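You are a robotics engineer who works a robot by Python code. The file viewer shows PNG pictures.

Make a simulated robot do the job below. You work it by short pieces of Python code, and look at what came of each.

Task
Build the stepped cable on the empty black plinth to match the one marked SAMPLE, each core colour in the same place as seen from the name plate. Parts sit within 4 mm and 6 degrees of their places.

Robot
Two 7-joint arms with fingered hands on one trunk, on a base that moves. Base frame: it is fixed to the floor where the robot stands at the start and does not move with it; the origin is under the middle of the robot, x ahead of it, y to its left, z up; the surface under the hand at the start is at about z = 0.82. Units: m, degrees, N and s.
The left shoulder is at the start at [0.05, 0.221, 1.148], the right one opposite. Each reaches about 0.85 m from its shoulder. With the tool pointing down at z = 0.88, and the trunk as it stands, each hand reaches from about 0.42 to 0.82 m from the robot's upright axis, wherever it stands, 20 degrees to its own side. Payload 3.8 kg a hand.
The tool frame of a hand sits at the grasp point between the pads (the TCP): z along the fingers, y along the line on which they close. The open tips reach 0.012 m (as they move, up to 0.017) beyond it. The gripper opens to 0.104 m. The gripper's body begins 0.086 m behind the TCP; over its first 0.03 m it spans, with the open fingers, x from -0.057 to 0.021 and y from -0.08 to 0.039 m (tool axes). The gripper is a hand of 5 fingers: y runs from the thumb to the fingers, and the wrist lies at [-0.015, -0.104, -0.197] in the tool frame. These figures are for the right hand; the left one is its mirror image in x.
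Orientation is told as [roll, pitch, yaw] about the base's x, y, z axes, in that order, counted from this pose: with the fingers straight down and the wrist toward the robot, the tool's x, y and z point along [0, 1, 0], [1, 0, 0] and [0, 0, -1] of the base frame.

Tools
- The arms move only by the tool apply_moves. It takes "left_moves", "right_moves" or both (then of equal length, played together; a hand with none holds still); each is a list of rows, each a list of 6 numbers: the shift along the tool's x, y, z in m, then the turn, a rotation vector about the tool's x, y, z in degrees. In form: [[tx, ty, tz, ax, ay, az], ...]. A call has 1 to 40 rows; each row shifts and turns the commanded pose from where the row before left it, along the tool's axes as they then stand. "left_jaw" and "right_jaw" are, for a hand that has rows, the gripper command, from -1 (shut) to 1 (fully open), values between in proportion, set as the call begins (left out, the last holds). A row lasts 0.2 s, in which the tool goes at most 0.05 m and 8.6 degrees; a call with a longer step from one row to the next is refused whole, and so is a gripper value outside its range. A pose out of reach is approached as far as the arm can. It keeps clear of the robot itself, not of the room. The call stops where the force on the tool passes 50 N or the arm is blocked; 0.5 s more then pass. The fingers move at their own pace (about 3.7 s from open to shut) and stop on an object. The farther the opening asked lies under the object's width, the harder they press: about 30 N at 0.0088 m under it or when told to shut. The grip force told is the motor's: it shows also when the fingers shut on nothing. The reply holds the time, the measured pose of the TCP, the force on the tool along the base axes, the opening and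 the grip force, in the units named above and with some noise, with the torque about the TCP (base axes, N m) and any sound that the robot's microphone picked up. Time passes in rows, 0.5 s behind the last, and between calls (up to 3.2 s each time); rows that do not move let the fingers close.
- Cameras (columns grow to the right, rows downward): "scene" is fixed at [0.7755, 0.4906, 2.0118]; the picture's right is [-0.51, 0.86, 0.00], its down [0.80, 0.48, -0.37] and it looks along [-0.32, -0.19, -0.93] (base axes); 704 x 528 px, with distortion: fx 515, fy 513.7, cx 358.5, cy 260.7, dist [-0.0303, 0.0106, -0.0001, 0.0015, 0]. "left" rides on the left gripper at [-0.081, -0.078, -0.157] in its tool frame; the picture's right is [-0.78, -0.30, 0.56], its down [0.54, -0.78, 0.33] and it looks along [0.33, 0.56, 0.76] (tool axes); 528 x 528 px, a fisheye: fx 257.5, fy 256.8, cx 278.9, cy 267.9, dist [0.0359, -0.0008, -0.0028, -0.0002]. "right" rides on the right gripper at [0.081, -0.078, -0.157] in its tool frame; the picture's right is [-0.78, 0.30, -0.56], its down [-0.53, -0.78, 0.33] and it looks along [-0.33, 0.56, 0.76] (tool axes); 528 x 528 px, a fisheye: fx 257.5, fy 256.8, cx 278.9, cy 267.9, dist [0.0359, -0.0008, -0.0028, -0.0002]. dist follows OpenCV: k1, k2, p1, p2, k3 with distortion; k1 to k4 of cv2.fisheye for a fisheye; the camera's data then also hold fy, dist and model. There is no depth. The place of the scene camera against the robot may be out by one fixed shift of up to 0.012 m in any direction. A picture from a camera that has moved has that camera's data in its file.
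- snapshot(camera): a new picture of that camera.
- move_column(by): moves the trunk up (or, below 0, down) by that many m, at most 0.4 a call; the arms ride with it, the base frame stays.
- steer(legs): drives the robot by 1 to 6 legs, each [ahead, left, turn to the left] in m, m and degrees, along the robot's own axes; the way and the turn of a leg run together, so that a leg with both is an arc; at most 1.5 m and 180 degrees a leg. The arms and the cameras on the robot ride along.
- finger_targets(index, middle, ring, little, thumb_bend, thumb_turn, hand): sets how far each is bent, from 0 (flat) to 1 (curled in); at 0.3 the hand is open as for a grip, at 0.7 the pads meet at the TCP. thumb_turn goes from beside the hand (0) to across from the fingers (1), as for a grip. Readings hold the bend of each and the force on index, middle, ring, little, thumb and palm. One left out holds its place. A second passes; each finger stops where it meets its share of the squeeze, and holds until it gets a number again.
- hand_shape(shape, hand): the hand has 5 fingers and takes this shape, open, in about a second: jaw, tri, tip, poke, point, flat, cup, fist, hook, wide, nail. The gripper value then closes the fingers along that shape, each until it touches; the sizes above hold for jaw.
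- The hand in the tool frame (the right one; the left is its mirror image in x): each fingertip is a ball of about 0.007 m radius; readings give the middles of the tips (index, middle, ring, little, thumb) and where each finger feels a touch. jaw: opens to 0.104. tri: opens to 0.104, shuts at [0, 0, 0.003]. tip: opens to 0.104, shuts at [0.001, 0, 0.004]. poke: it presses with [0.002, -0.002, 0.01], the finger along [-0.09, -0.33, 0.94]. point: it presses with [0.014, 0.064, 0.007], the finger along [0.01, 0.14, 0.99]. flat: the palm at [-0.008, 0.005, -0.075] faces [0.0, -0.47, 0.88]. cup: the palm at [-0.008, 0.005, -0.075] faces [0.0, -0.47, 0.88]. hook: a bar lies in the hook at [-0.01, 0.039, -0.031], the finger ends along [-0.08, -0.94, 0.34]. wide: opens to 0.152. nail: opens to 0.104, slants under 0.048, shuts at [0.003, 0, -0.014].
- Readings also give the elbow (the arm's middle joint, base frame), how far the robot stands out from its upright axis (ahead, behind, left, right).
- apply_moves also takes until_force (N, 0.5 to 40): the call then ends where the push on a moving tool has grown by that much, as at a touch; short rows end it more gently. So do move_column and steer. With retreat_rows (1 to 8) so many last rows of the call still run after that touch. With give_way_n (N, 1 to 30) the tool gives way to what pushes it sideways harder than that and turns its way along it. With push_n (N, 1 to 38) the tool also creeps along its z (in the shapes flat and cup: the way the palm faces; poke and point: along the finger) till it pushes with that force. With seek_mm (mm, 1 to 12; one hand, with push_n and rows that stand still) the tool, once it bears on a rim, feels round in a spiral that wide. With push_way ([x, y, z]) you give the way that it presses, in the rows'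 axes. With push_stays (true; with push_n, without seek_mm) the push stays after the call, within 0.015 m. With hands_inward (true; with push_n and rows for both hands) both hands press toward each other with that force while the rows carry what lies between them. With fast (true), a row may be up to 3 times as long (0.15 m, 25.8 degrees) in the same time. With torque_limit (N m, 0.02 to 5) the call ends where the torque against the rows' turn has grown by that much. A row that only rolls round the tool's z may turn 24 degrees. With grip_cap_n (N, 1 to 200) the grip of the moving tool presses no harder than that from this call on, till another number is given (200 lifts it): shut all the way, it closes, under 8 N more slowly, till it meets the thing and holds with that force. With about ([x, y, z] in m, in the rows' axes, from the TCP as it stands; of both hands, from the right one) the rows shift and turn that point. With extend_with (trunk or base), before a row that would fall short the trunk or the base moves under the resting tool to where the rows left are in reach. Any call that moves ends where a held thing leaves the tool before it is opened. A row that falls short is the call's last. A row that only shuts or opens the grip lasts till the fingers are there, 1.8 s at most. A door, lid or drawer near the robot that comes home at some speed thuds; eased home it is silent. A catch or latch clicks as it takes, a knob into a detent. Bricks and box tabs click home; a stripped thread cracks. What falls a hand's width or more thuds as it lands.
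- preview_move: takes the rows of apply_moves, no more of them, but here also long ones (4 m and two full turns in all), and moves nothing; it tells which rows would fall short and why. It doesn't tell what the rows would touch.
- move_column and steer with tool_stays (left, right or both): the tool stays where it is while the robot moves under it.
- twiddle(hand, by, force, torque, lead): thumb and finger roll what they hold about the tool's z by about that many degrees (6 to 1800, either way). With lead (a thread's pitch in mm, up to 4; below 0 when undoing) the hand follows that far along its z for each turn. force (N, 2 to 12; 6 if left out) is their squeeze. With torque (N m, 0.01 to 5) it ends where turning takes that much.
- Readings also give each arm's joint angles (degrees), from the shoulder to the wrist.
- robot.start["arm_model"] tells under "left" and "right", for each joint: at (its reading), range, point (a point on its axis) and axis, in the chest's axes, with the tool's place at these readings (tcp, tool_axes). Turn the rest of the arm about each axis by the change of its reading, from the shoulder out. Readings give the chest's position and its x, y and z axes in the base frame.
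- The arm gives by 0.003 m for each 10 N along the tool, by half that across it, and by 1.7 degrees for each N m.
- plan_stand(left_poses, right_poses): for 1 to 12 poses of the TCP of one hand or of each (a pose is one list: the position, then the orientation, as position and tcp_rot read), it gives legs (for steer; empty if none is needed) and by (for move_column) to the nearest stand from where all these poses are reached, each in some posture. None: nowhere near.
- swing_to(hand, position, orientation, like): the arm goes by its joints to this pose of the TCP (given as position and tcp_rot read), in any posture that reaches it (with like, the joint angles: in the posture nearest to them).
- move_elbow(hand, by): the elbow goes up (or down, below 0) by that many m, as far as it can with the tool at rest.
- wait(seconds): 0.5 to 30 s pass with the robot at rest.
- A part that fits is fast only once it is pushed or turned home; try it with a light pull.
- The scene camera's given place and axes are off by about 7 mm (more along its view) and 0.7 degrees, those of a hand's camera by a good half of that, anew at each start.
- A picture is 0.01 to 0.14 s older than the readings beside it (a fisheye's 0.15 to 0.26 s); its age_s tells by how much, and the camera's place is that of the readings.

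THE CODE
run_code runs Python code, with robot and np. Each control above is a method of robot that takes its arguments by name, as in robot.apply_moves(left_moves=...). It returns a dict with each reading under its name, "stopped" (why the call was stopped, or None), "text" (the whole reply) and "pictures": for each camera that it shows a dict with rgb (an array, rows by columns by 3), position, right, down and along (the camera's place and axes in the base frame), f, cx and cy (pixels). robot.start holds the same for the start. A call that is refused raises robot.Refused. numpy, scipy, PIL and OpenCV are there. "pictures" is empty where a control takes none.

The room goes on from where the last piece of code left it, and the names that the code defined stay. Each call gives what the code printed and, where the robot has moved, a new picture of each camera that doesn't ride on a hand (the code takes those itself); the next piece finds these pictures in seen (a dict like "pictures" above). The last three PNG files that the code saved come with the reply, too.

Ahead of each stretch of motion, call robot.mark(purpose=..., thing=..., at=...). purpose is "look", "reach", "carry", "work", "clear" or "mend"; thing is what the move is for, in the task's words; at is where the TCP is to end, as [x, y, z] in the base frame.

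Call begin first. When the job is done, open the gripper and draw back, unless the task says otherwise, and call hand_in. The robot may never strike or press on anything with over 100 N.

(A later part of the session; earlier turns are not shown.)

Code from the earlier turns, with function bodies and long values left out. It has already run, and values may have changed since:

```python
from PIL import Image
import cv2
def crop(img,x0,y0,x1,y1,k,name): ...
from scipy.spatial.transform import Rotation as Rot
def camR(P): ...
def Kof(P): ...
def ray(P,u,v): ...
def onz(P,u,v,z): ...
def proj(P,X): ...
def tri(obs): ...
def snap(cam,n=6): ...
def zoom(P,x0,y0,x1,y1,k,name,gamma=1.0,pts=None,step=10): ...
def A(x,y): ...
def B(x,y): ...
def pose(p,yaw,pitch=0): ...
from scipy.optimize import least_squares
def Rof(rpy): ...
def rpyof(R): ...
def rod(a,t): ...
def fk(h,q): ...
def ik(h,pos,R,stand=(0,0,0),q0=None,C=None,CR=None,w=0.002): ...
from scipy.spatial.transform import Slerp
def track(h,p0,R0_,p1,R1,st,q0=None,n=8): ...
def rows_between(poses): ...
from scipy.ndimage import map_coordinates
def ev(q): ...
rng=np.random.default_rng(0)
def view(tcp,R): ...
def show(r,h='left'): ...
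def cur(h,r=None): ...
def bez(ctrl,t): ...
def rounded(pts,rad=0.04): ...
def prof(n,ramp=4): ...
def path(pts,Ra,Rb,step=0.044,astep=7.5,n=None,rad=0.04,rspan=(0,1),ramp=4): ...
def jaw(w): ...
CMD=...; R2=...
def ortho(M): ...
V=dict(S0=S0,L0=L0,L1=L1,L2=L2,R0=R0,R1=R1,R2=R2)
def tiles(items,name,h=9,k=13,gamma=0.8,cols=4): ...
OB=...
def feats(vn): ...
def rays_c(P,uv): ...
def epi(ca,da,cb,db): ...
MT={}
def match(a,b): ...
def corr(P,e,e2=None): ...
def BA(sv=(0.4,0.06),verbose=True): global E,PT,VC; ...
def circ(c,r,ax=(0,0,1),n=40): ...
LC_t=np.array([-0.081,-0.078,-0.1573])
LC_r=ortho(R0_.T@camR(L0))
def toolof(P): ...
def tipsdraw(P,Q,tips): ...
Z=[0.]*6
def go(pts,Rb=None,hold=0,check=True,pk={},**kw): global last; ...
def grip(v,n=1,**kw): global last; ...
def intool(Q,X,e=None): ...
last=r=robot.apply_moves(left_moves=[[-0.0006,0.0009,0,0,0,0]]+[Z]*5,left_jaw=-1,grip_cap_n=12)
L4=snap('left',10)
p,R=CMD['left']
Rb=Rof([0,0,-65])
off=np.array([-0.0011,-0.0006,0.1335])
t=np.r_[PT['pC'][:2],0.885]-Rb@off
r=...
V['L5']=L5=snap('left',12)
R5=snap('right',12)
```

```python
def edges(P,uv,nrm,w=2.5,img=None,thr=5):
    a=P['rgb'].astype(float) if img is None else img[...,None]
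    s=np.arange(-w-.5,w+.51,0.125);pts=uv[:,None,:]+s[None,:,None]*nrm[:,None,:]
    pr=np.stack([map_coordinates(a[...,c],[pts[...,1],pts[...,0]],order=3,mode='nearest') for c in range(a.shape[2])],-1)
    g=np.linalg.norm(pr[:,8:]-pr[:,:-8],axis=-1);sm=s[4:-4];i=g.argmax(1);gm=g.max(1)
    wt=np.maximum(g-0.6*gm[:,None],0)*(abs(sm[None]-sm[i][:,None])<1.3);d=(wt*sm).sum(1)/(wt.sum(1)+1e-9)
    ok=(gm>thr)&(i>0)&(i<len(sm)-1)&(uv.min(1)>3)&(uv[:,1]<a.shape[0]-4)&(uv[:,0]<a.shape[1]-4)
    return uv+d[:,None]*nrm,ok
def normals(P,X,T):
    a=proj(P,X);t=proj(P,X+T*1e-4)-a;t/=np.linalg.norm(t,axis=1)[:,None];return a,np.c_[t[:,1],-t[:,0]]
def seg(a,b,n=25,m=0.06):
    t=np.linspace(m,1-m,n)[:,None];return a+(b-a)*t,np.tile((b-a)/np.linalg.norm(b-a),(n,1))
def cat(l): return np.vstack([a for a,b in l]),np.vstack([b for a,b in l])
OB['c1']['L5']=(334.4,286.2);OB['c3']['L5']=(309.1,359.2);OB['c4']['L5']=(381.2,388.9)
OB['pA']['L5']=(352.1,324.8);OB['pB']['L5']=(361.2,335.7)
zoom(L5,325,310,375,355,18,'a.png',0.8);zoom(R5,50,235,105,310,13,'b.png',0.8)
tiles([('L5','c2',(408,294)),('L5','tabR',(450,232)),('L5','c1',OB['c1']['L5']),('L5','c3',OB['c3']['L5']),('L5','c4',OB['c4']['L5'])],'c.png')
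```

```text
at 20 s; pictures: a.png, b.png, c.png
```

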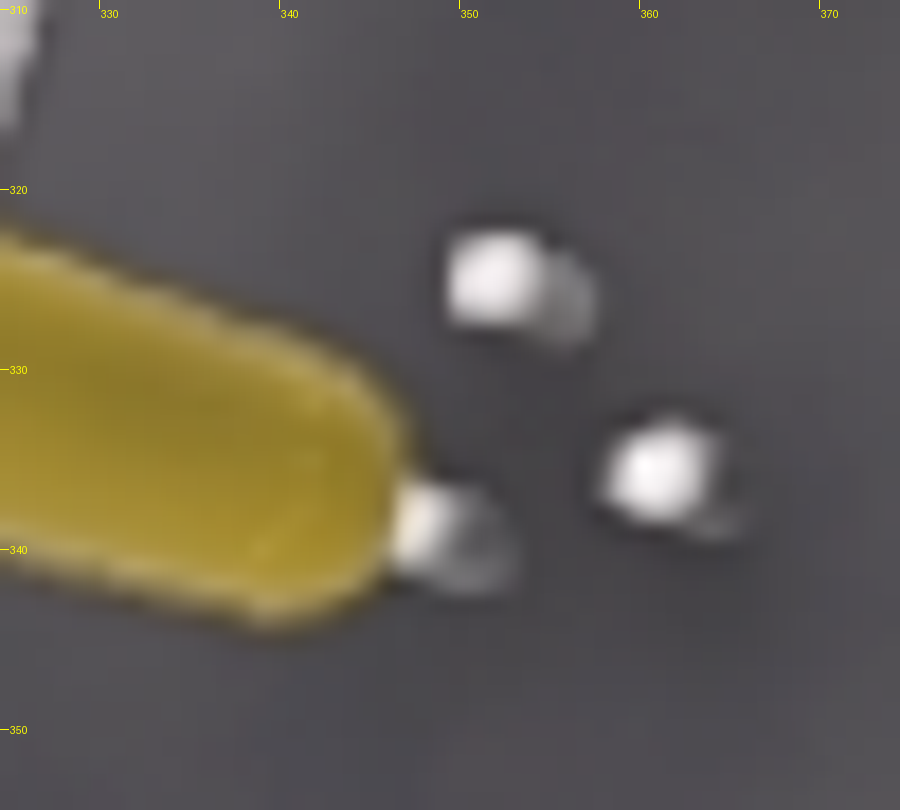

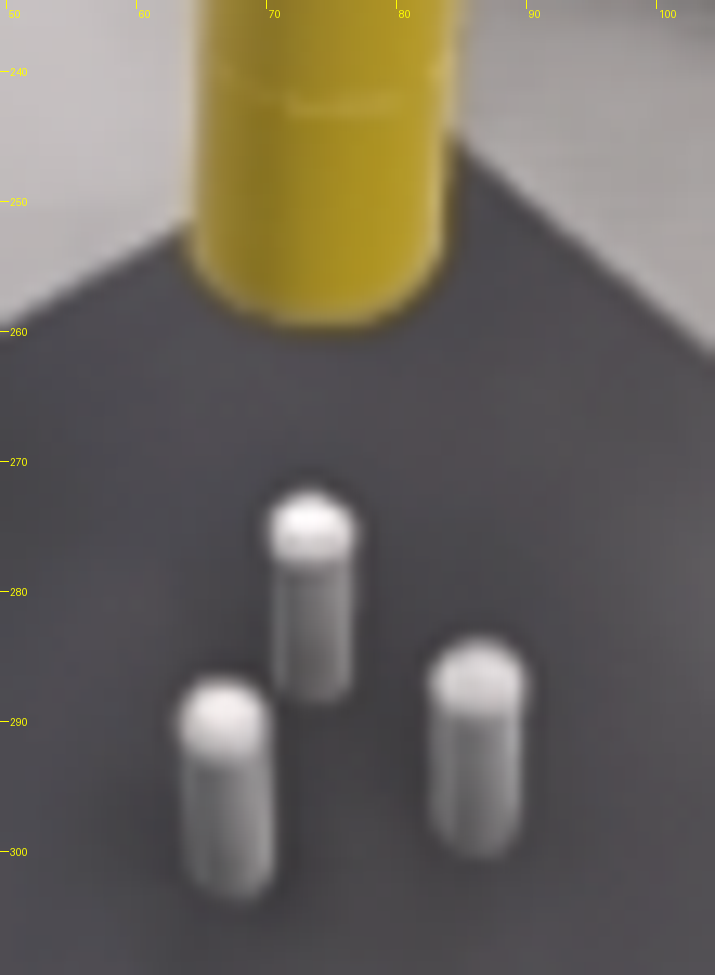

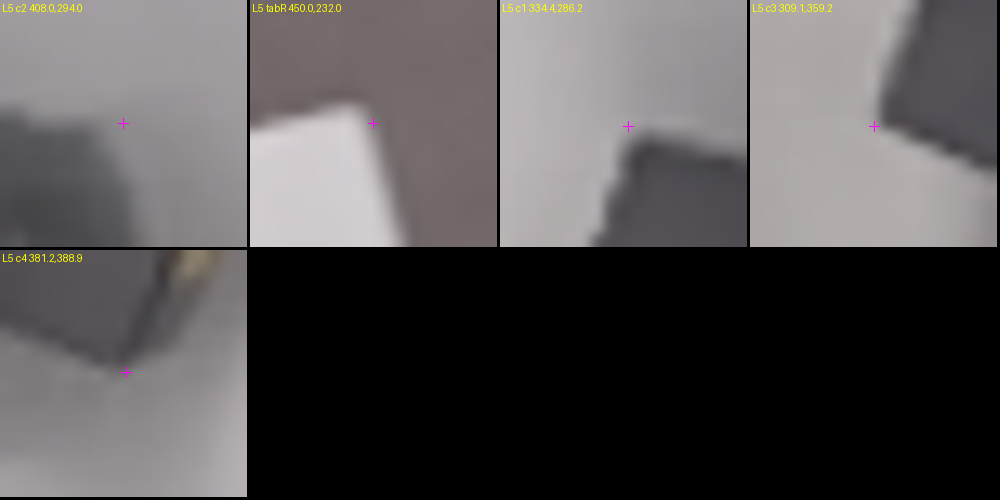

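```python
OB['c1']['L5']=(334.6,286.6);OB['c3']['L5']=(309.2,359.1);OB['c4']['L5']=(381.0,388.7);OB['tabR']['L5']=(449.3,230.2);OB['pA']['L5']=(352.1,325.0);OB['pB']['L5']=(361.0,335.7)
V['R5']=R5
OB['pA']['R5']=(86.3,287.1);OB['pB']['R5']=(66.7,290.2);OB['pC']['R5']=(73.4,275.7)
OB['pA']['R2']=(86.9,288.0);OB['pB']['R2']=(67.3,291.2);OB['pC']['R2']=(73.9,276.7)
def lk(Pa,Pb,pts,win=15):
    g=lambda P:cv2.cvtColor(P['rgb'],cv2.COLOR_RGB2GRAY).astype(np.float32);a=np.pad(g(Pa),40,mode='edge');b=np.pad(g(Pb),40,mode='edge');out=[]
    for u,v in pts:
        x=int(round(u))+40;y=int(round(v))+40;h=win//2
        W=np.array([[1,0,6],[0,1,6]],np.float32)
        try:
            cc,W=cv2.findTransformECC(a[y-h:y+h+1,x-h:x+h+1],b[y-h-6:y+h+7,x-h-6:x+h+7],W,cv2.MOTION_TRANSLATION,(3,60,1e-5),None,3);out.append((u+W[0,2]-6,v+W[1,2]-6,cc))
        except Exception: out.append((u,v,0))
    return np.array(out)
nm=['c1','c2','tabR','tabFR','sr','sg'];o=lk(R2,R5,[OB[n]['R2'] for n in nm]);print(o[:,:2]-[OB[n]['R2'] for n in nm],o[:,2])
for n,a in zip(nm,o): OB[n]['R5']=tuple(a[:2])
BA(sv=(1.0,0.12))
def cylpts(Q,b,ax,r,h0,h1,n=22,arc=True,arcw=75):
    ax=ax/np.linalg.norm(ax);v=Q['position']-b;v=v-ax*(v@ax);d=np.linalg.norm(v);e1=v/d;e2=np.cross(ax,e1);a0=np.arccos(r/d);l=[]
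    for s in(1,-1):
        o=r*(np.cos(a0)*e1+s*np.sin(a0)*e2);l.append(seg(b+o+ax*h0,b+o+ax*h1,n,0))
    if arc:
        t=np.radians(np.linspace(-arcw,arcw,n));l.append((b+r*(np.outer(np.cos(t),e1)+np.outer(np.sin(t),e2)),np.outer(-np.sin(t),e1)+np.outer(np.cos(t),e2)))
    return cat(l)
def fitmodel(Qs,model,x0,prior=None,ws=(3,2,1.2,1.0),imgs=None):
    x=np.array(x0,float);xp=x.copy()
    for w in ws:
        obs=[]
        for i,Q in enumerate(Qs):
            a,n=normals(Q,*model(Q,x));e,ok=edges(Q,a,n,w,None if imgs is None else imgs[i]);obs.append((e,n,ok))
        def f(x):
            r=[((proj(Q,model(Q,x)[0])-e)*n).sum(1)[ok]/0.3 for Q,(e,n,ok) in zip(Qs,obs)];r=np.concatenate(r);c=max(1,w-0.5)
            r=np.sign(r)*c*np.sqrt(np.log1p((r/c)**2))
            return r if prior is None else np.r_[r,(x-xp)/prior]
        s=least_squares(f,x);x=s.x
    sd=np.sqrt(np.diag(np.linalg.pinv(s.jac.T@s.jac)));print('fit',np.round(x,2),'sd',np.round(sd,2),'rms',round(float(np.sqrt(np.mean(s.fun**2))),2),[int(o[2].sum()) for o in obs]);return x
def axof(x): return np.array([np.tan(np.radians(x[3])),np.tan(np.radians(x[4])),1])
def coremodel(Q,x): return cylpts(Q,x[:3]/1000,axof(x),x[5]/1000,0.002,0.105)
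QL,QR=VC['L5'],VC['R5']
x=fitmodel([QL,QR],coremodel,np.r_[PT['pC'][:2]*1000,885,0,0,8.7])
print('foot - pin',x[:3]-PT['pC']*1000,'foot in tool',intool(QL,x[:3]/1000),'top',intool(QL,x[:3]/1000+0.14*axof(x)))
zoom(QL,280,295,375,355,10,'a.png',0.8,pts=proj(QL,np.vstack([coremodel(QL,x)[0],[PT[k] for k in('pA','pB','pC')]])));zoom(QR,45,100,125,310,5,'b.png',0.8,pts=proj(QR,np.vstack([coremodel(QR,x)[0],[PT[k] for k in('pA','pB','pC')]])))
```

```text
[[-0.2885 -0.8587]
 [-0.7838 -0.8907]
 [-0.0117  0.2072]
 [-0.2416 -0.0816]
 [-0.876  -0.5019]
 [-0.7509 -0.6182]] [0.9987 0.9943 0.9999 0.9947 0.9842 0.9936]
cost 279.8699918990257 1268
S [13.56  7.95  6.06  0.19 -0.69 -0.41] [3.33 2.85 2.87 0.13 0.14 0.11]
L [ 4.76 -0.99  1.48  0.14  0.38  0.17] [1.38 1.41 1.64 0.11 0.1  0.1 ]
R [-1.01 -0.32 -4.5  -0.49 -0.14 -0.07] [1.59 1.3  1.56 0.1  0.11 0.11]
L0 [-0.19 -0.13  0.31  0.02 -0.05 -0.01]
L1 [-0.41  0.55 -0.4  -0.05  0.03 -0.04]
L2 [-0.7  -1.42 -2.44  0.    0.02  0.04]
R0 [-0.14  0.37 -0.4   0.06 -0.01  0.1 ]
R1 [ 1.41 -0.33 -0.96  0.05 -0.01  0.03]
R2 [-0.93 -0.24 -0.42 -0.15 -0.02 -0.15]
L3 [ 1.34  0.84  1.86  0.04  0.06 -0.02]
L5 [0.73 0.   0.78 0.01 0.02 0.05]
R5 [-0.51  0.15  1.41 -0.05  0.01  0.01]
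gtop [0.5503 0.4331 0.9653] [1.5 1.5 1.9] {'S0': 0.1, 'L0': 0.2, 'L2': 0.2, 'L3': 0.1}
ytop [0.5475 0.5226 0.9655] [1.5 1.6 1.9] {'S0': 0.2, 'L0': 0.2, 'L2': 0.3, 'L3': 0.4}
otop [0.4583 0.4889 0.8695] [1.5 1.5 2.2] {'S0': 0.1, 'L0': 0.2, 'L2': 0.2, 'L3': 0.2}
t1 [0.3137 0.3156 0.8262] [1.4 1.3 2.1] {'S0': 0.1, 'L0': 0.0}
t2 [0.3027 0.7143 0.8261] [1.9 1.9 2.1] {'S0': 0.1, 'L0': 0.1}
t4 [0.6526 0.3261 0.8262] [1.6 1.6 2.1] {'S0': 0.2, 'L0': 0.2, 'L2': 0.2}
wtop [0.376  0.5516 0.9185] [1.7 1.7 2.5] {'S0': 0.3, 'L2': 0.2}
tabL [0.2718 0.7858 0.8174] [2.  2.  1.9] {'S0': 0.0, 'L0': 0.1, 'L2': 0.2}
tabR [ 0.3062 -0.4912  0.8174] [1.4 1.6 1.9] {'S0': 0.1, 'R0': 0.3, 'R1': 0.4, 'R2': 0.2, 'L5': 0.1, 'R5': 0.1}
tabFR [ 1.0267 -0.4708  0.8174] [3.1 2.4 1.9] {'R1': 0.2, 'R2': 0.0, 'R5': 0.1}
c1 [ 0.4793 -0.4264  0.8416] [1.4 1.6 1.7] {'S0': 0.4, 'R0': 0.3, 'R1': 0.3, 'R2': 0.1, 'L5': 0.3, 'R5': 0.0}
c2 [ 0.3785 -0.3873  0.8416] [1.4 1.5 1.7] {'S0': 0.2, 'R0': 0.1, 'R2': 0.0, 'R5': 0.1}
c3 [ 0.518  -0.3247  0.8418] [1.4 1.5 1.7] {'S0': 0.3, 'R0': 0.3, 'R1': 0.5, 'R2': 0.3, 'L5': 0.3}
c4 [ 0.4167 -0.2863  0.8415] [1.3 1.4 1.7] {'R0': 0.2, 'R1': 0.1, 'R2': 0.2, 'L5': 0.3}
pA [ 0.4494 -0.3669  0.8576] [1.4 1.5 1.7] {'S0': 0.3, 'R0': 0.2, 'R1': 0.2, 'R2': 0.1, 'L5': 0.1, 'R5': 0.1}
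pB [ 0.4379 -0.3525  0.8575] [1.3 1.5 1.7] {'S0': 0.3, 'R0': 0.1, 'R1': 0.2, 'R2': 0.2, 'L5': 0.1, 'R5': 0.1}
pC [ 0.4561 -0.3497  0.8573] [1.4 1.5 1.7] {'S0': 0.4, 'R0': 0.1, 'R1': 0.3, 'R2': 0.3, 'R5': 0.1}
sg [ 0.6232 -0.3339  0.9815] [1.4 1.7 1.7] {'S0': 0.2, 'R1': 0.9, 'R2': 0.4, 'R5': 0.2}
sr [ 0.64   -0.341   0.9817] [1.5 1.7 1.7] {'S0': 0.3, 'R1': 0.3, 'R2': 0.2, 'R5': 0.2}
sy [ 0.638  -0.3223  0.9816] [1.5 1.7 1.7] {'S0': 0.3, 'R1': 0.3, 'R2': 0.1}
fit [ 455.15 -350.06  885.59    1.1    -0.42    8.36] sd [0.13 0.08 0.16 0.13 0.07 0.04] rms 0.68 [64, 65]
foot - pin [-0.9157 -0.3752 28.2484] foot in tool [-0.0032 -0.0013  0.1322] top [-0.0009  0.0009 -0.0078]
at 20 s; pictures: a.png, b.png
```

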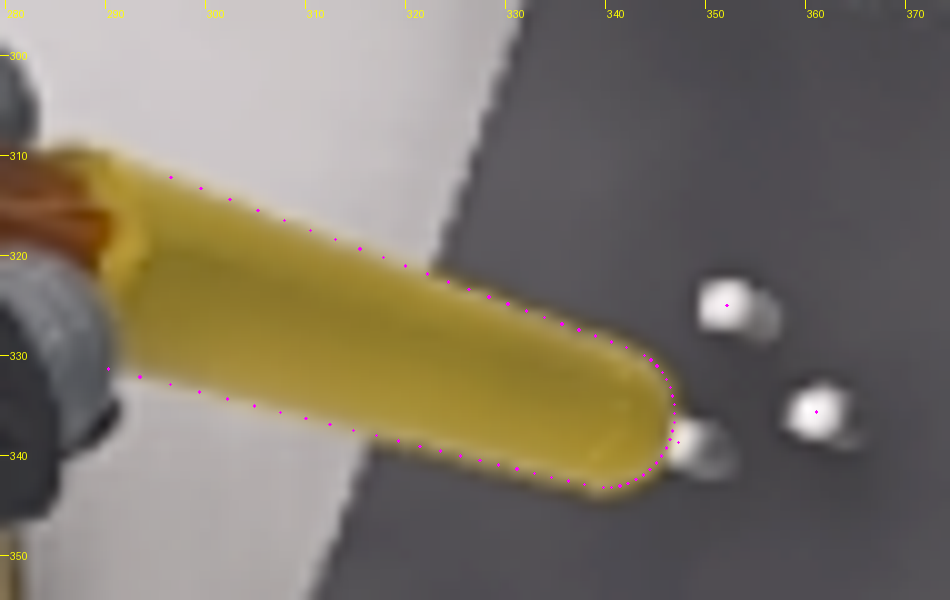

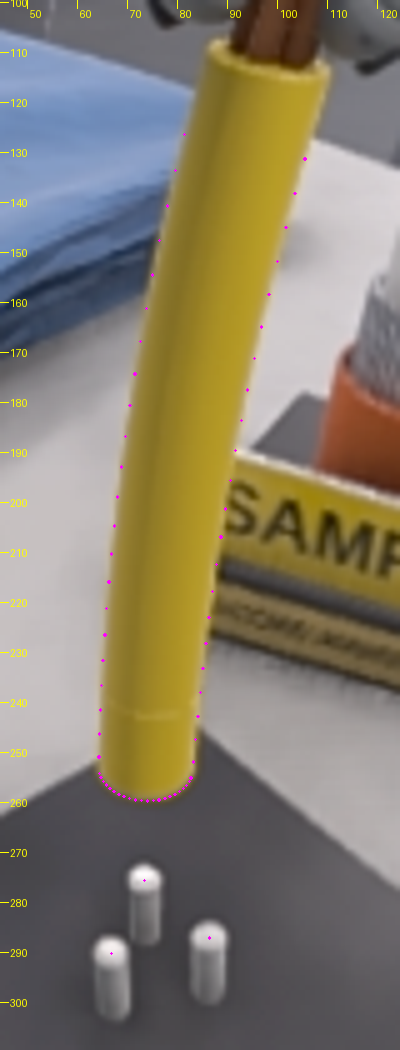

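```python
def aligned(foot,ax,target,footool,gain=1.0):
    """commanded pose that puts the measured foot on target and the axis upright"""
    p,R=CMD['left'];ax=ax/np.linalg.norm(ax);dR=Rot.from_rotvec(gain*np.cross(ax,[0,0,1])).as_matrix()
    f=p+R@footool;Rn=dR@R;return f+(np.array(target)-foot)-Rn@footool,Rn
def lower(p1,R1,steps,n1=4,hold=2,**kw):
    global last
    p,R=CMD['left'];sl=Slerp([0,1],Rot.from_matrix([R,R1]))
    poses=[(p+(p1-p)*t,sl(t).as_matrix()) for t in np.linspace(0,1,n1+1)] if n1 else [(p,R)]
    for s in steps: poses.append((poses[-1][0]-[0,0,s],R1))
    last=robot.apply_moves(left_moves=rows_between(poses)+[Z]*hold,**kw)
    CMD['left']=poses[-1] if last['stopped'] is None else (cur('left')[0],R1)
    return last
def brief(r): print(r['stopped'],'| pos',r['left_position'],'cmd',CMD['left'][0],r['left_tcp_rot'],'F',r['left_contact_force'],'mean',r.get('left_mean force'),'w',r['left_gripper_width'],'ff',r['left_finger forces'],'touch',r.get('left_touch'),[(k,r[k]) for k in r if 'sound' in k or 'hear' in k])
ft=intool(QL,x[:3]/1000)
p1,R1_=aligned(x[:3]/1000,axof(x),np.r_[PT['pC'][:2],0.8656],ft,0.75)
r=lower(p1,R1_,[0.003]+[0.002]*9+[0.0015,0.001,0.0005],until_force=3);brief(r)
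L6=snap('left',10);R6=snap('right',10)
zoom(L6,240,270,400,400,6,'a.png',0.8);zoom(R6,30,110,150,320,5,'b.png',0.8)
```

```text
None | pos [0.4577, -0.3491, 0.9769] cmd [ 0.4568 -0.3493  0.9745] [0.6, -0.4, -65.2] F [-0.4, -0.5, 1.6] mean [0.28, 0.28, 0.76] w 0.0071 ff [10.7, 0.0, 0.1, 0.1, 10.8, 0.1] touch [[-0.002, 0.0045, 0.0036], None, None, None, [-0.0004, -0.0065, 0.0033]] []
at 24 s; pictures: scene, a.png, b.png
```

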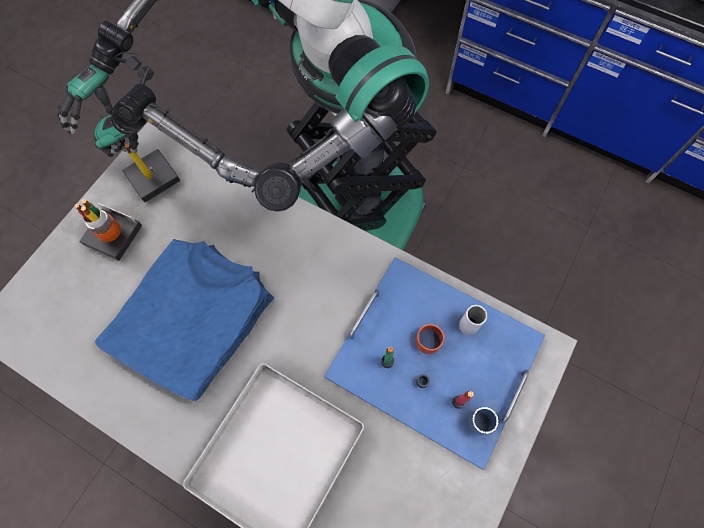

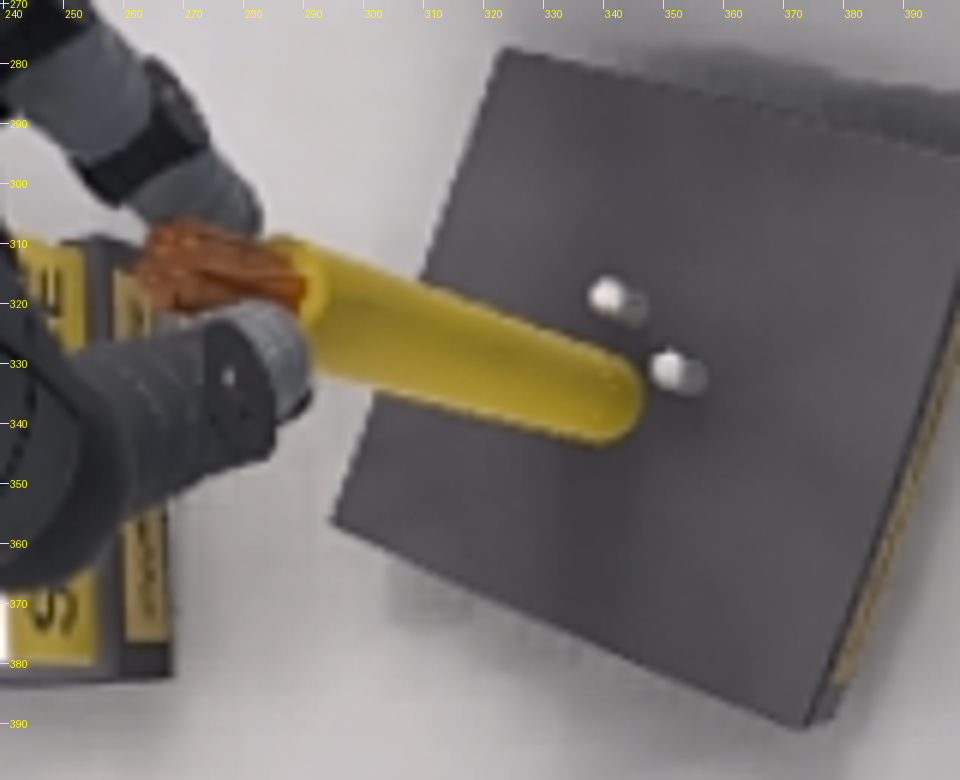

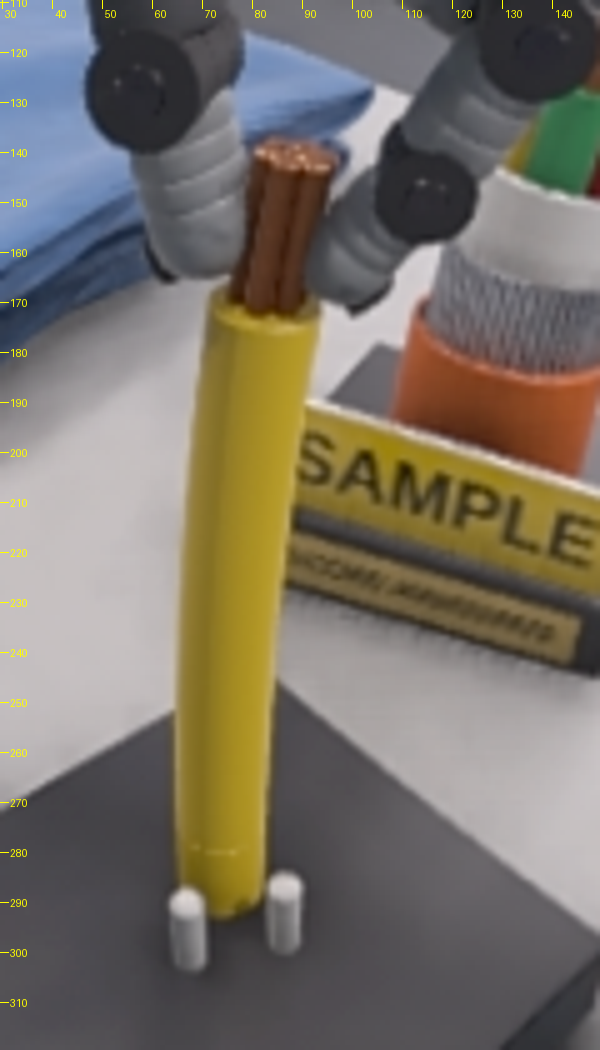

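```python
QR5=dict(VC['R5']);PL={k:PT[k].copy() for k in PT};EL=E['L'].copy()
RREF=['c1','c2','tabR','tabFR','sr','sg','c4']
def camright(P):
    ref=[(PL[n],proj(QR5,PL[n])[0]) for n in RREF[:6]]
    for uv,z in [((149,244),0.8174),((6,300),0.835),((68,373),0.825),((156,210),0.875)]: ref.append((onz(QR5,*uv,z),np.array(uv,float)))
    o=lk(R5,P,[b for a,b in ref]);ok=o[:,2]>0.97;X=np.array([a for a,b in ref])[ok];uv=o[ok,:2]
    s=least_squares(lambda e:np.r_[((proj(corr(QR5,e),X)-uv)/0.15).ravel(),e/[.7,.7,.7,.15,.15,.15]],np.zeros(6),loss='soft_l1')
    Q=corr(QR5,s.x);Q['rgb']=P['rgb'];print('camR',np.round(s.x,2),ok.sum());return Q
PE=cat([seg(PL[a],PL[b],30,0.04) for a,b in [('c1','c2'),('c1','c3'),('c3','c4')]]+[seg(PL['tabR'],PL['tabR']+(PL['tabFR']-PL['tabR'])*0.3,20),seg(PL['tabR'],PL['tabR']+(PL['tabL']-PL['tabR'])*0.25,20)])
def camleft(P,pe=None):
    pe=pe or PE;Q0=corr(P,EL);e=np.zeros(6)
    for w in(4,2,1.2):
        Q=corr(Q0,e);a,n=normals(Q,*pe);ed,ok=edges(Q,a,n,w,thr=10)
        def f(e):
            r=((proj(corr(Q0,e),pe[0])-ed)*n).sum(1)[ok]/0.4;c=w/1.5
            return np.r_[np.sign(r)*c*np.sqrt(np.log1p((r/c)**2)),e/[1,1,1,.1,.1,.1]]
        s=least_squares(f,e);e=s.x
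    print('camL',np.round(e,2),ok.sum(),round(float(np.sqrt(np.mean(s.fun**2))),2));return corr(Q0,e)
q5=camleft(L5);print(proj(q5,[PL['pA'],PL['pB']])-[OB['pA']['L5'],OB['pB']['L5']])
QL=camleft(L6);QR=camright(R6)
x=fitmodel([QL,QR],coremodel,np.r_[PL['pC'][:2]*1000,842,0,0,8.4]);print(x[:3]-PL['pC']*1000)
zoom(QL,280,295,375,355,10,'a.png',0.8,pts=proj(QL,np.vstack([coremodel(QL,x)[0],[PT[k] for k in('pA','pB','pC')]])));zoom(QR,45,130,125,310,5,'b.png',0.8,pts=proj(QR,np.vstack([coremodel(QR,x)[0],[PT[k] for k in('pA','pB','pC')],circ(x[:3]/1000+0.14*axof(x),0.006,n=12)])))
print('red top',onz(VC['S0'],470.2,393.7,0.9655))
```

```text
camL [ 0.93  0.31  1.28  0.03  0.03 -0.04] 117 0.56
[[-0.0453  0.0873]
 [ 0.0043  0.0998]]
camL [ 1.92  0.24  0.87  0.07  0.08 -0.12] 115 0.64
camR [-0.17  0.14 -0.18  0.04  0.03 -0.01] 9
fit [ 455.97 -349.81  843.43    0.43    0.04    8.53] sd [0.13 0.07 0.22 0.13 0.07 0.04] rms 0.56 [64, 55]
[ -0.0931  -0.1227 -13.9076]
red top [0.5449 0.6126 0.9655]
at 24 s; pictures: a.png, b.png
```

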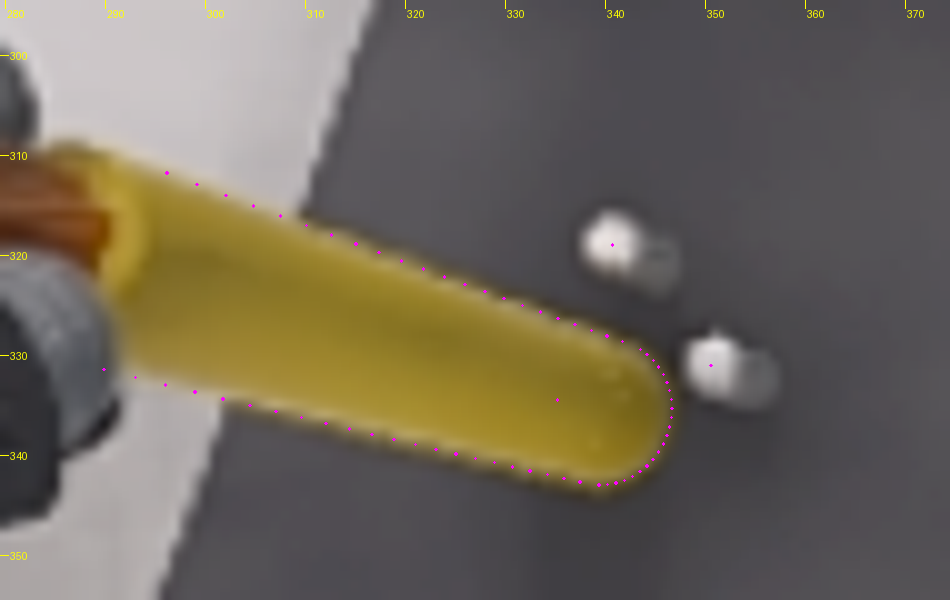

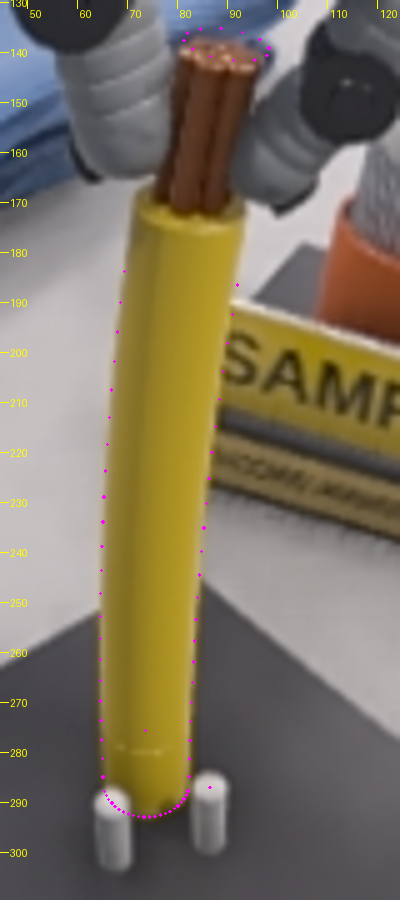

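```python
p,R=CMD['left']
robot.mark(purpose='clear',thing='yellow core',at=(p+[0,0,0.05]).tolist())
r=grip(jaw(0.03),1);brief(r)
Rl=Rof([0,0,18]);g=np.array([0.5439,0.6123,0.961])-Rl@[-0.0012,-0.0006,0]
robot.mark(purpose='reach',thing='red core',at=g.tolist())
r=go([p+[0,0,0.06],[0.53,-0.2,1.04],[0.66,0.12,1.04],[0.61,0.47,1.04],g+[0,0,0.07],g],Rl,hold=1,pk=dict(step=0.045,ramp=5,rad=0.035,rspan=(0.04,0.94)));brief(r)
L7=snap('left',10);R7=snap('right',8)
zoom(L7,230,270,400,400,6,'a.png',0.7,pts=[(268.3,311.9)]);zoom(R7,30,110,150,320,4,'b.png',0.8);Image.fromarray(L7['rgb']).save('c.png')
```

```text
None | pos [0.4575, -0.3488, 0.9742] cmd [ 0.4568 -0.3493  0.9745] [0.6, -0.4, -65.2] F [-0.9, -0.2, -0.4] mean [-0.06, -0.04, 0.57] w 0.0288 ff [0.1, 0.1, 0.0, 0.0, 0.0, 0.0] touch None []
None | pos [0.5431, 0.614, 0.9616] cmd [0.5441 0.6136 0.961 ] [0.2, -0.2, 17.7] F [-0.3, -0.4, -0.8] mean None w 0.0288 ff [0.0, 0.1, 0.0, 0.1, 0.0, 0.1] touch None []
at 32 s; pictures: scene, a.png, b.png, c.png
```

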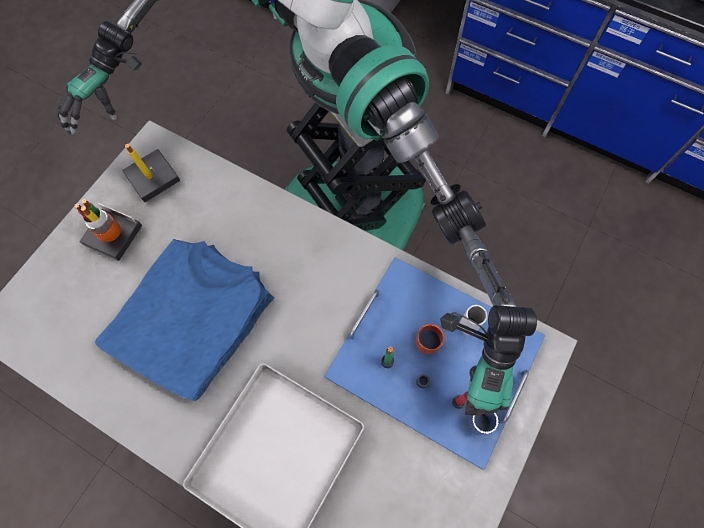

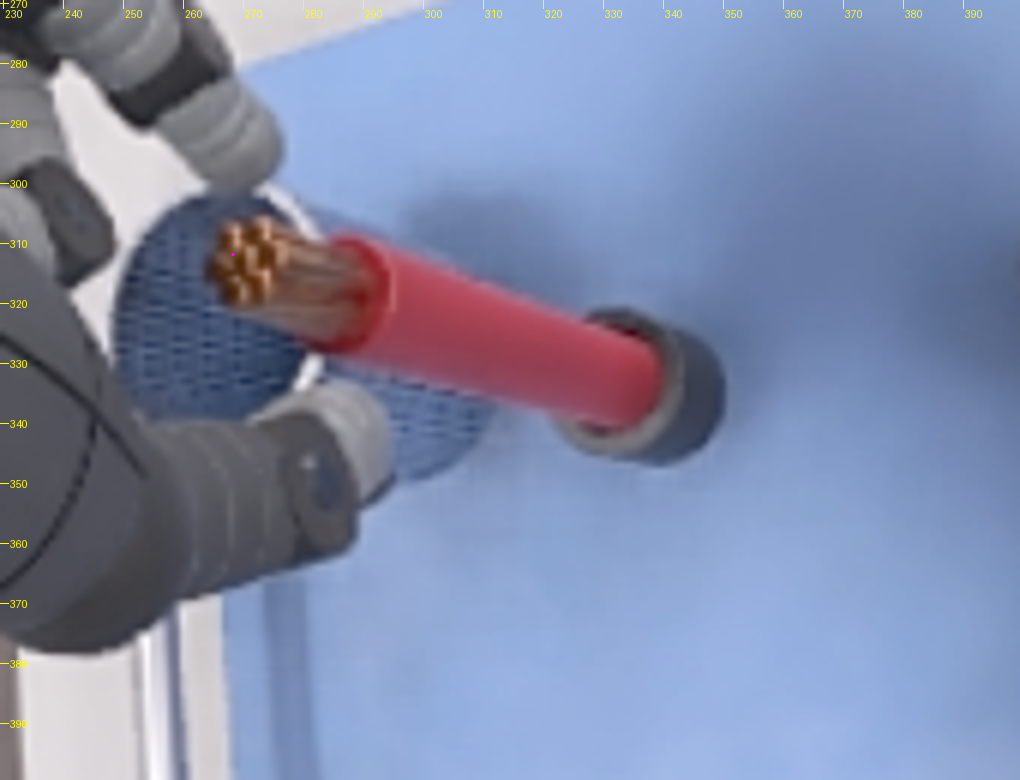

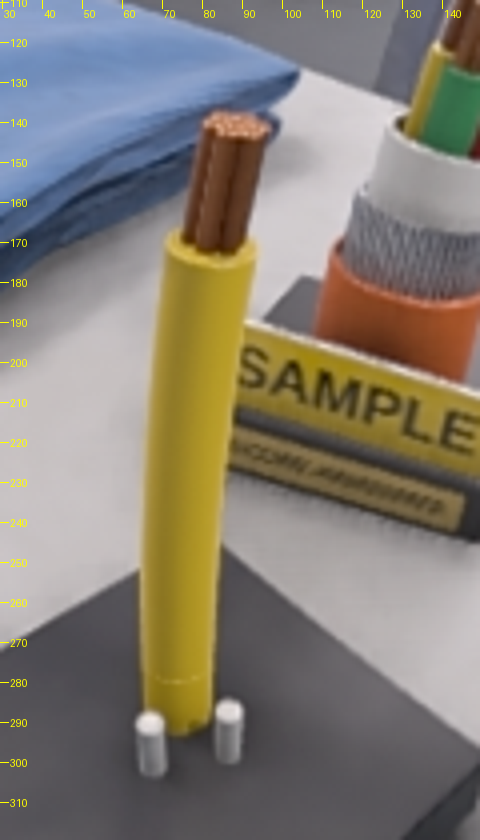

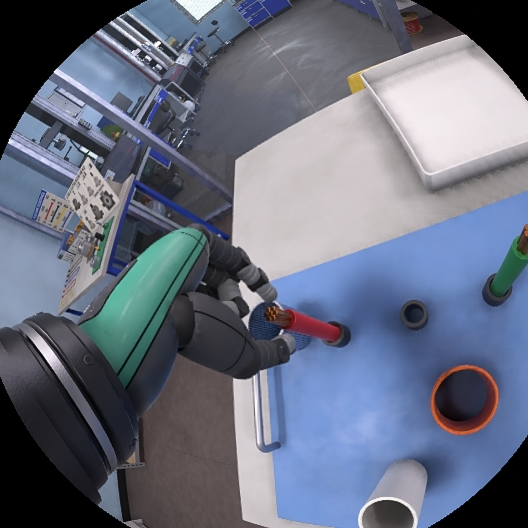

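```python
r=grip(-1,1,grip_cap_n=12);brief(r)
if r['left_finger forces'][0]<8: r=grip(-1,2);brief(r)
assert 0.005<r['left_gripper_width']<0.012 and r['left_finger forces'][0]>8
p,R=CMD['left'];Rb=Rof([0.4,-0.4,-36]);off=np.array([-0.0025,-0.001,0.134])
t=np.r_[PL['pA'][:2]+[-0.001,-0.005],0.885]-Rb@off
robot.mark(purpose='carry',thing='red core',at=(np.r_[PL['pA'][:2],0.842]-Rb@off).tolist())
r=go([p+[0,0,0.085],[0.63,0.47,1.05],[0.66,0.12,1.05],[0.53,-0.27,1.045],[0.487,-0.405,1.035],t],Rb,hold=2,pk=dict(step=0.043,ramp=6,rad=0.05,rspan=(0.06,0.9)));brief(r)
L8=snap('left',12);R8=snap('right',12)
QL=camleft(L8);QR=camright(R8)
x=fitmodel([QL,QR],coremodel,np.r_[(t+Rb@off)*1000,0,0,8.4]);print(x[:3]-PL['pA']*1000,intool(QL,x[:3]/1000),intool(QL,x[:3]/1000+0.139*axof(x)))
def ov(QL,QR,model,x,boxL=(250,280,390,380),boxR=(30,90,140,320),kl=7,kr=4):
    pins=[PL[k] for k in('pA','pB','pC')]
    zoom(QL,*boxL,kl,'a.png',0.8,pts=proj(QL,np.vstack([model(QL,x)[0],pins])));zoom(QR,*boxR,kr,'b.png',0.8,pts=proj(QR,np.vstack([model(QR,x)[0],pins])))
    Image.fromarray(np.hstack([QL['rgb'],QR['rgb']])).save('c.png')
ov(QL,QR,coremodel,x)
```

```text
None | pos [0.5433, 0.614, 0.9614] cmd [0.5441 0.6136 0.961 ] [0.2, -0.2, 17.7] F [1.3, 1.1, -0.6] mean [0.1, -0.11, 0.22] w 0.0061 ff [10.9, 0.0, 0.1, 0.1, 10.6, 0.0] touch [[-0.0005, 0.0039, 0.004], None, None, None, [-0.0009, -0.0082, 0.0028]] []
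None | pos [0.4499, -0.3708, 1.0201] cmd [ 0.4494 -0.3706  1.019 ] [0.4, -0.6, -36.0] F [0.5, 0.0, -1.7] mean [-0.02, 0.06, -1.51] w 0.0061 ff [10.8, 0.1, 0.0, 0.0, 10.7, 0.0] touch [[-0.0009, 0.0042, 0.004], None, None, None, [-0.0012, -0.0085, 0.0026]] []
camL [ 1.09 -0.51  0.48  0.07  0.08 -0.11] 111 0.55
camR [-0.11  0.24 -0.15  0.02  0.02  0.01] 9
fit [ 449.85 -369.27  884.54   -0.45   -1.07    8.57] sd [0.21 0.09 0.24 0.29 0.11 0.04] rms 0.74 [61, 65]
[ 0.4673 -2.3983 26.9787] [-0.0001 -0.0029  0.1341] [-0.0021 -0.0006 -0.0049]
at 42 s; pictures: scene, a.png, b.png, c.png
```

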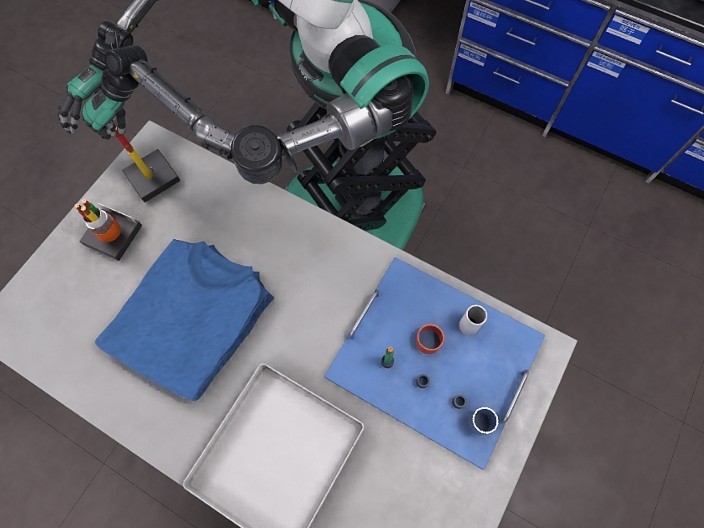

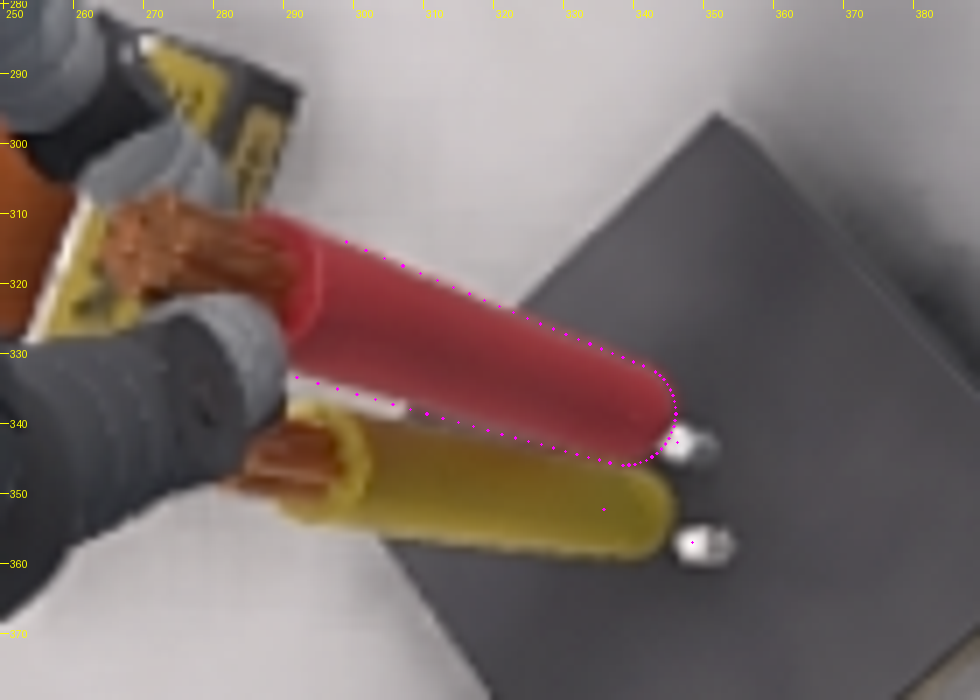

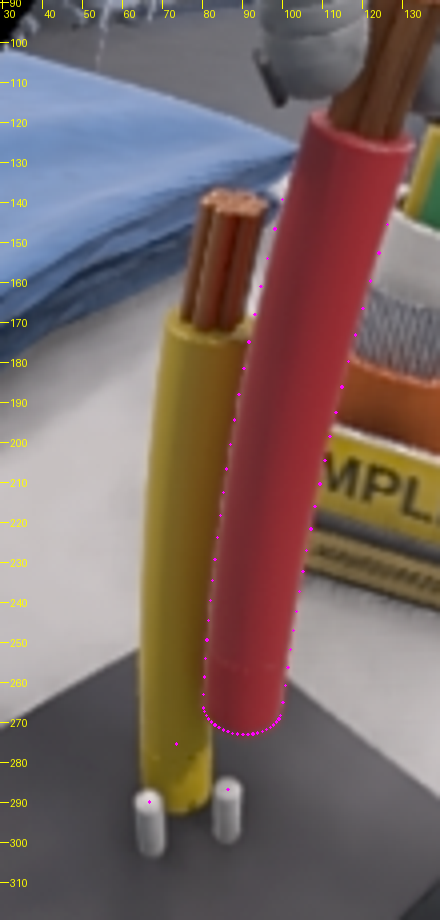

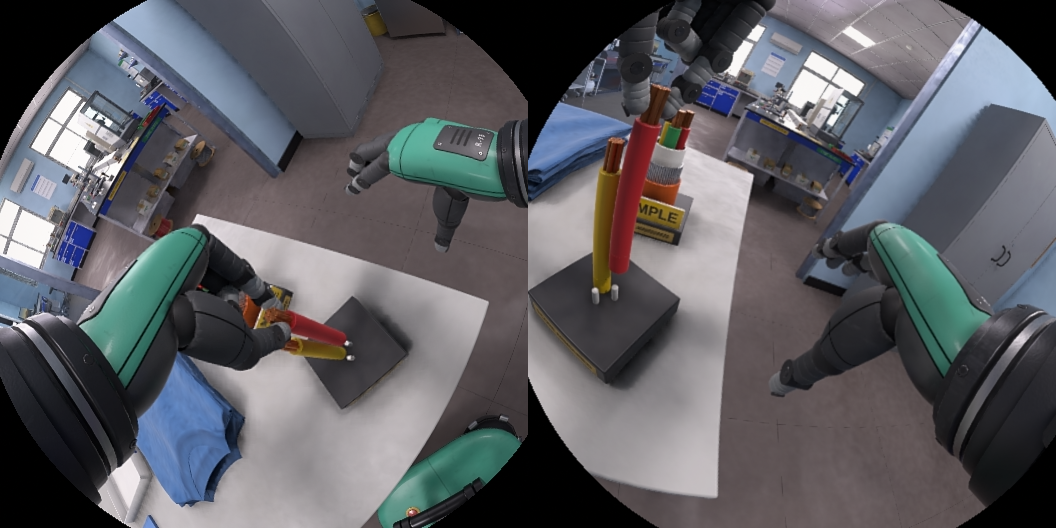

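```python
ft=intool(QL,x[:3]/1000)
p1,R1_=aligned(x[:3]/1000,axof(x),np.r_[PL['pA'][:2],0.8656],ft,0.75)
r=lower(p1,R1_,[0.003]+[0.002]*9+[0.0015,0.001,0.0005],until_force=3);brief(r)
L9=snap('left',10);R9=snap('right',10);QL=camleft(L9);QR=camright(R9)
x=fitmodel([QL,QR],coremodel,np.r_[PL['pA'][:2]*1000,(r['left_position'][2]-ft[2])*1000,0,0,8.4]);print(x[:3]-PL['pA']*1000)
ov(QL,QR,coremodel,x)
```

```text
stopped in row 10 (left hand): the force on the tool changed by as much as was asked; the commanded pose now lies on the row's line, as far along as the tool got | pos [0.45, -0.367, 0.9944] cmd [ 0.45   -0.367   0.9944] [-0.3, -0.4, -36.0] F [0.7, -0.2, -0.5] mean None w 0.0068 ff [11.4, 0.1, 0.1, 0.1, 11.3, 0.0] touch [[-0.0015, 0.0034, 0.0044], None, None, None, [-0.0008, -0.0068, 0.0019]] []
camL [ 1.95 -0.16  0.76  0.03  0.1  -0.11] 112 0.52
camR [-0.2   0.28  0.02  0.01 -0.    0.02] 8
fit [ 446.68 -367.4   859.12    1.41   -0.24    8.68] sd [0.19 0.09 0.27 0.25 0.1  0.04] rms 0.5 [65, 61]
[-2.7041 -0.5212  1.5562]
at 45 s; pictures: scene, a.png, b.png, c.png
```

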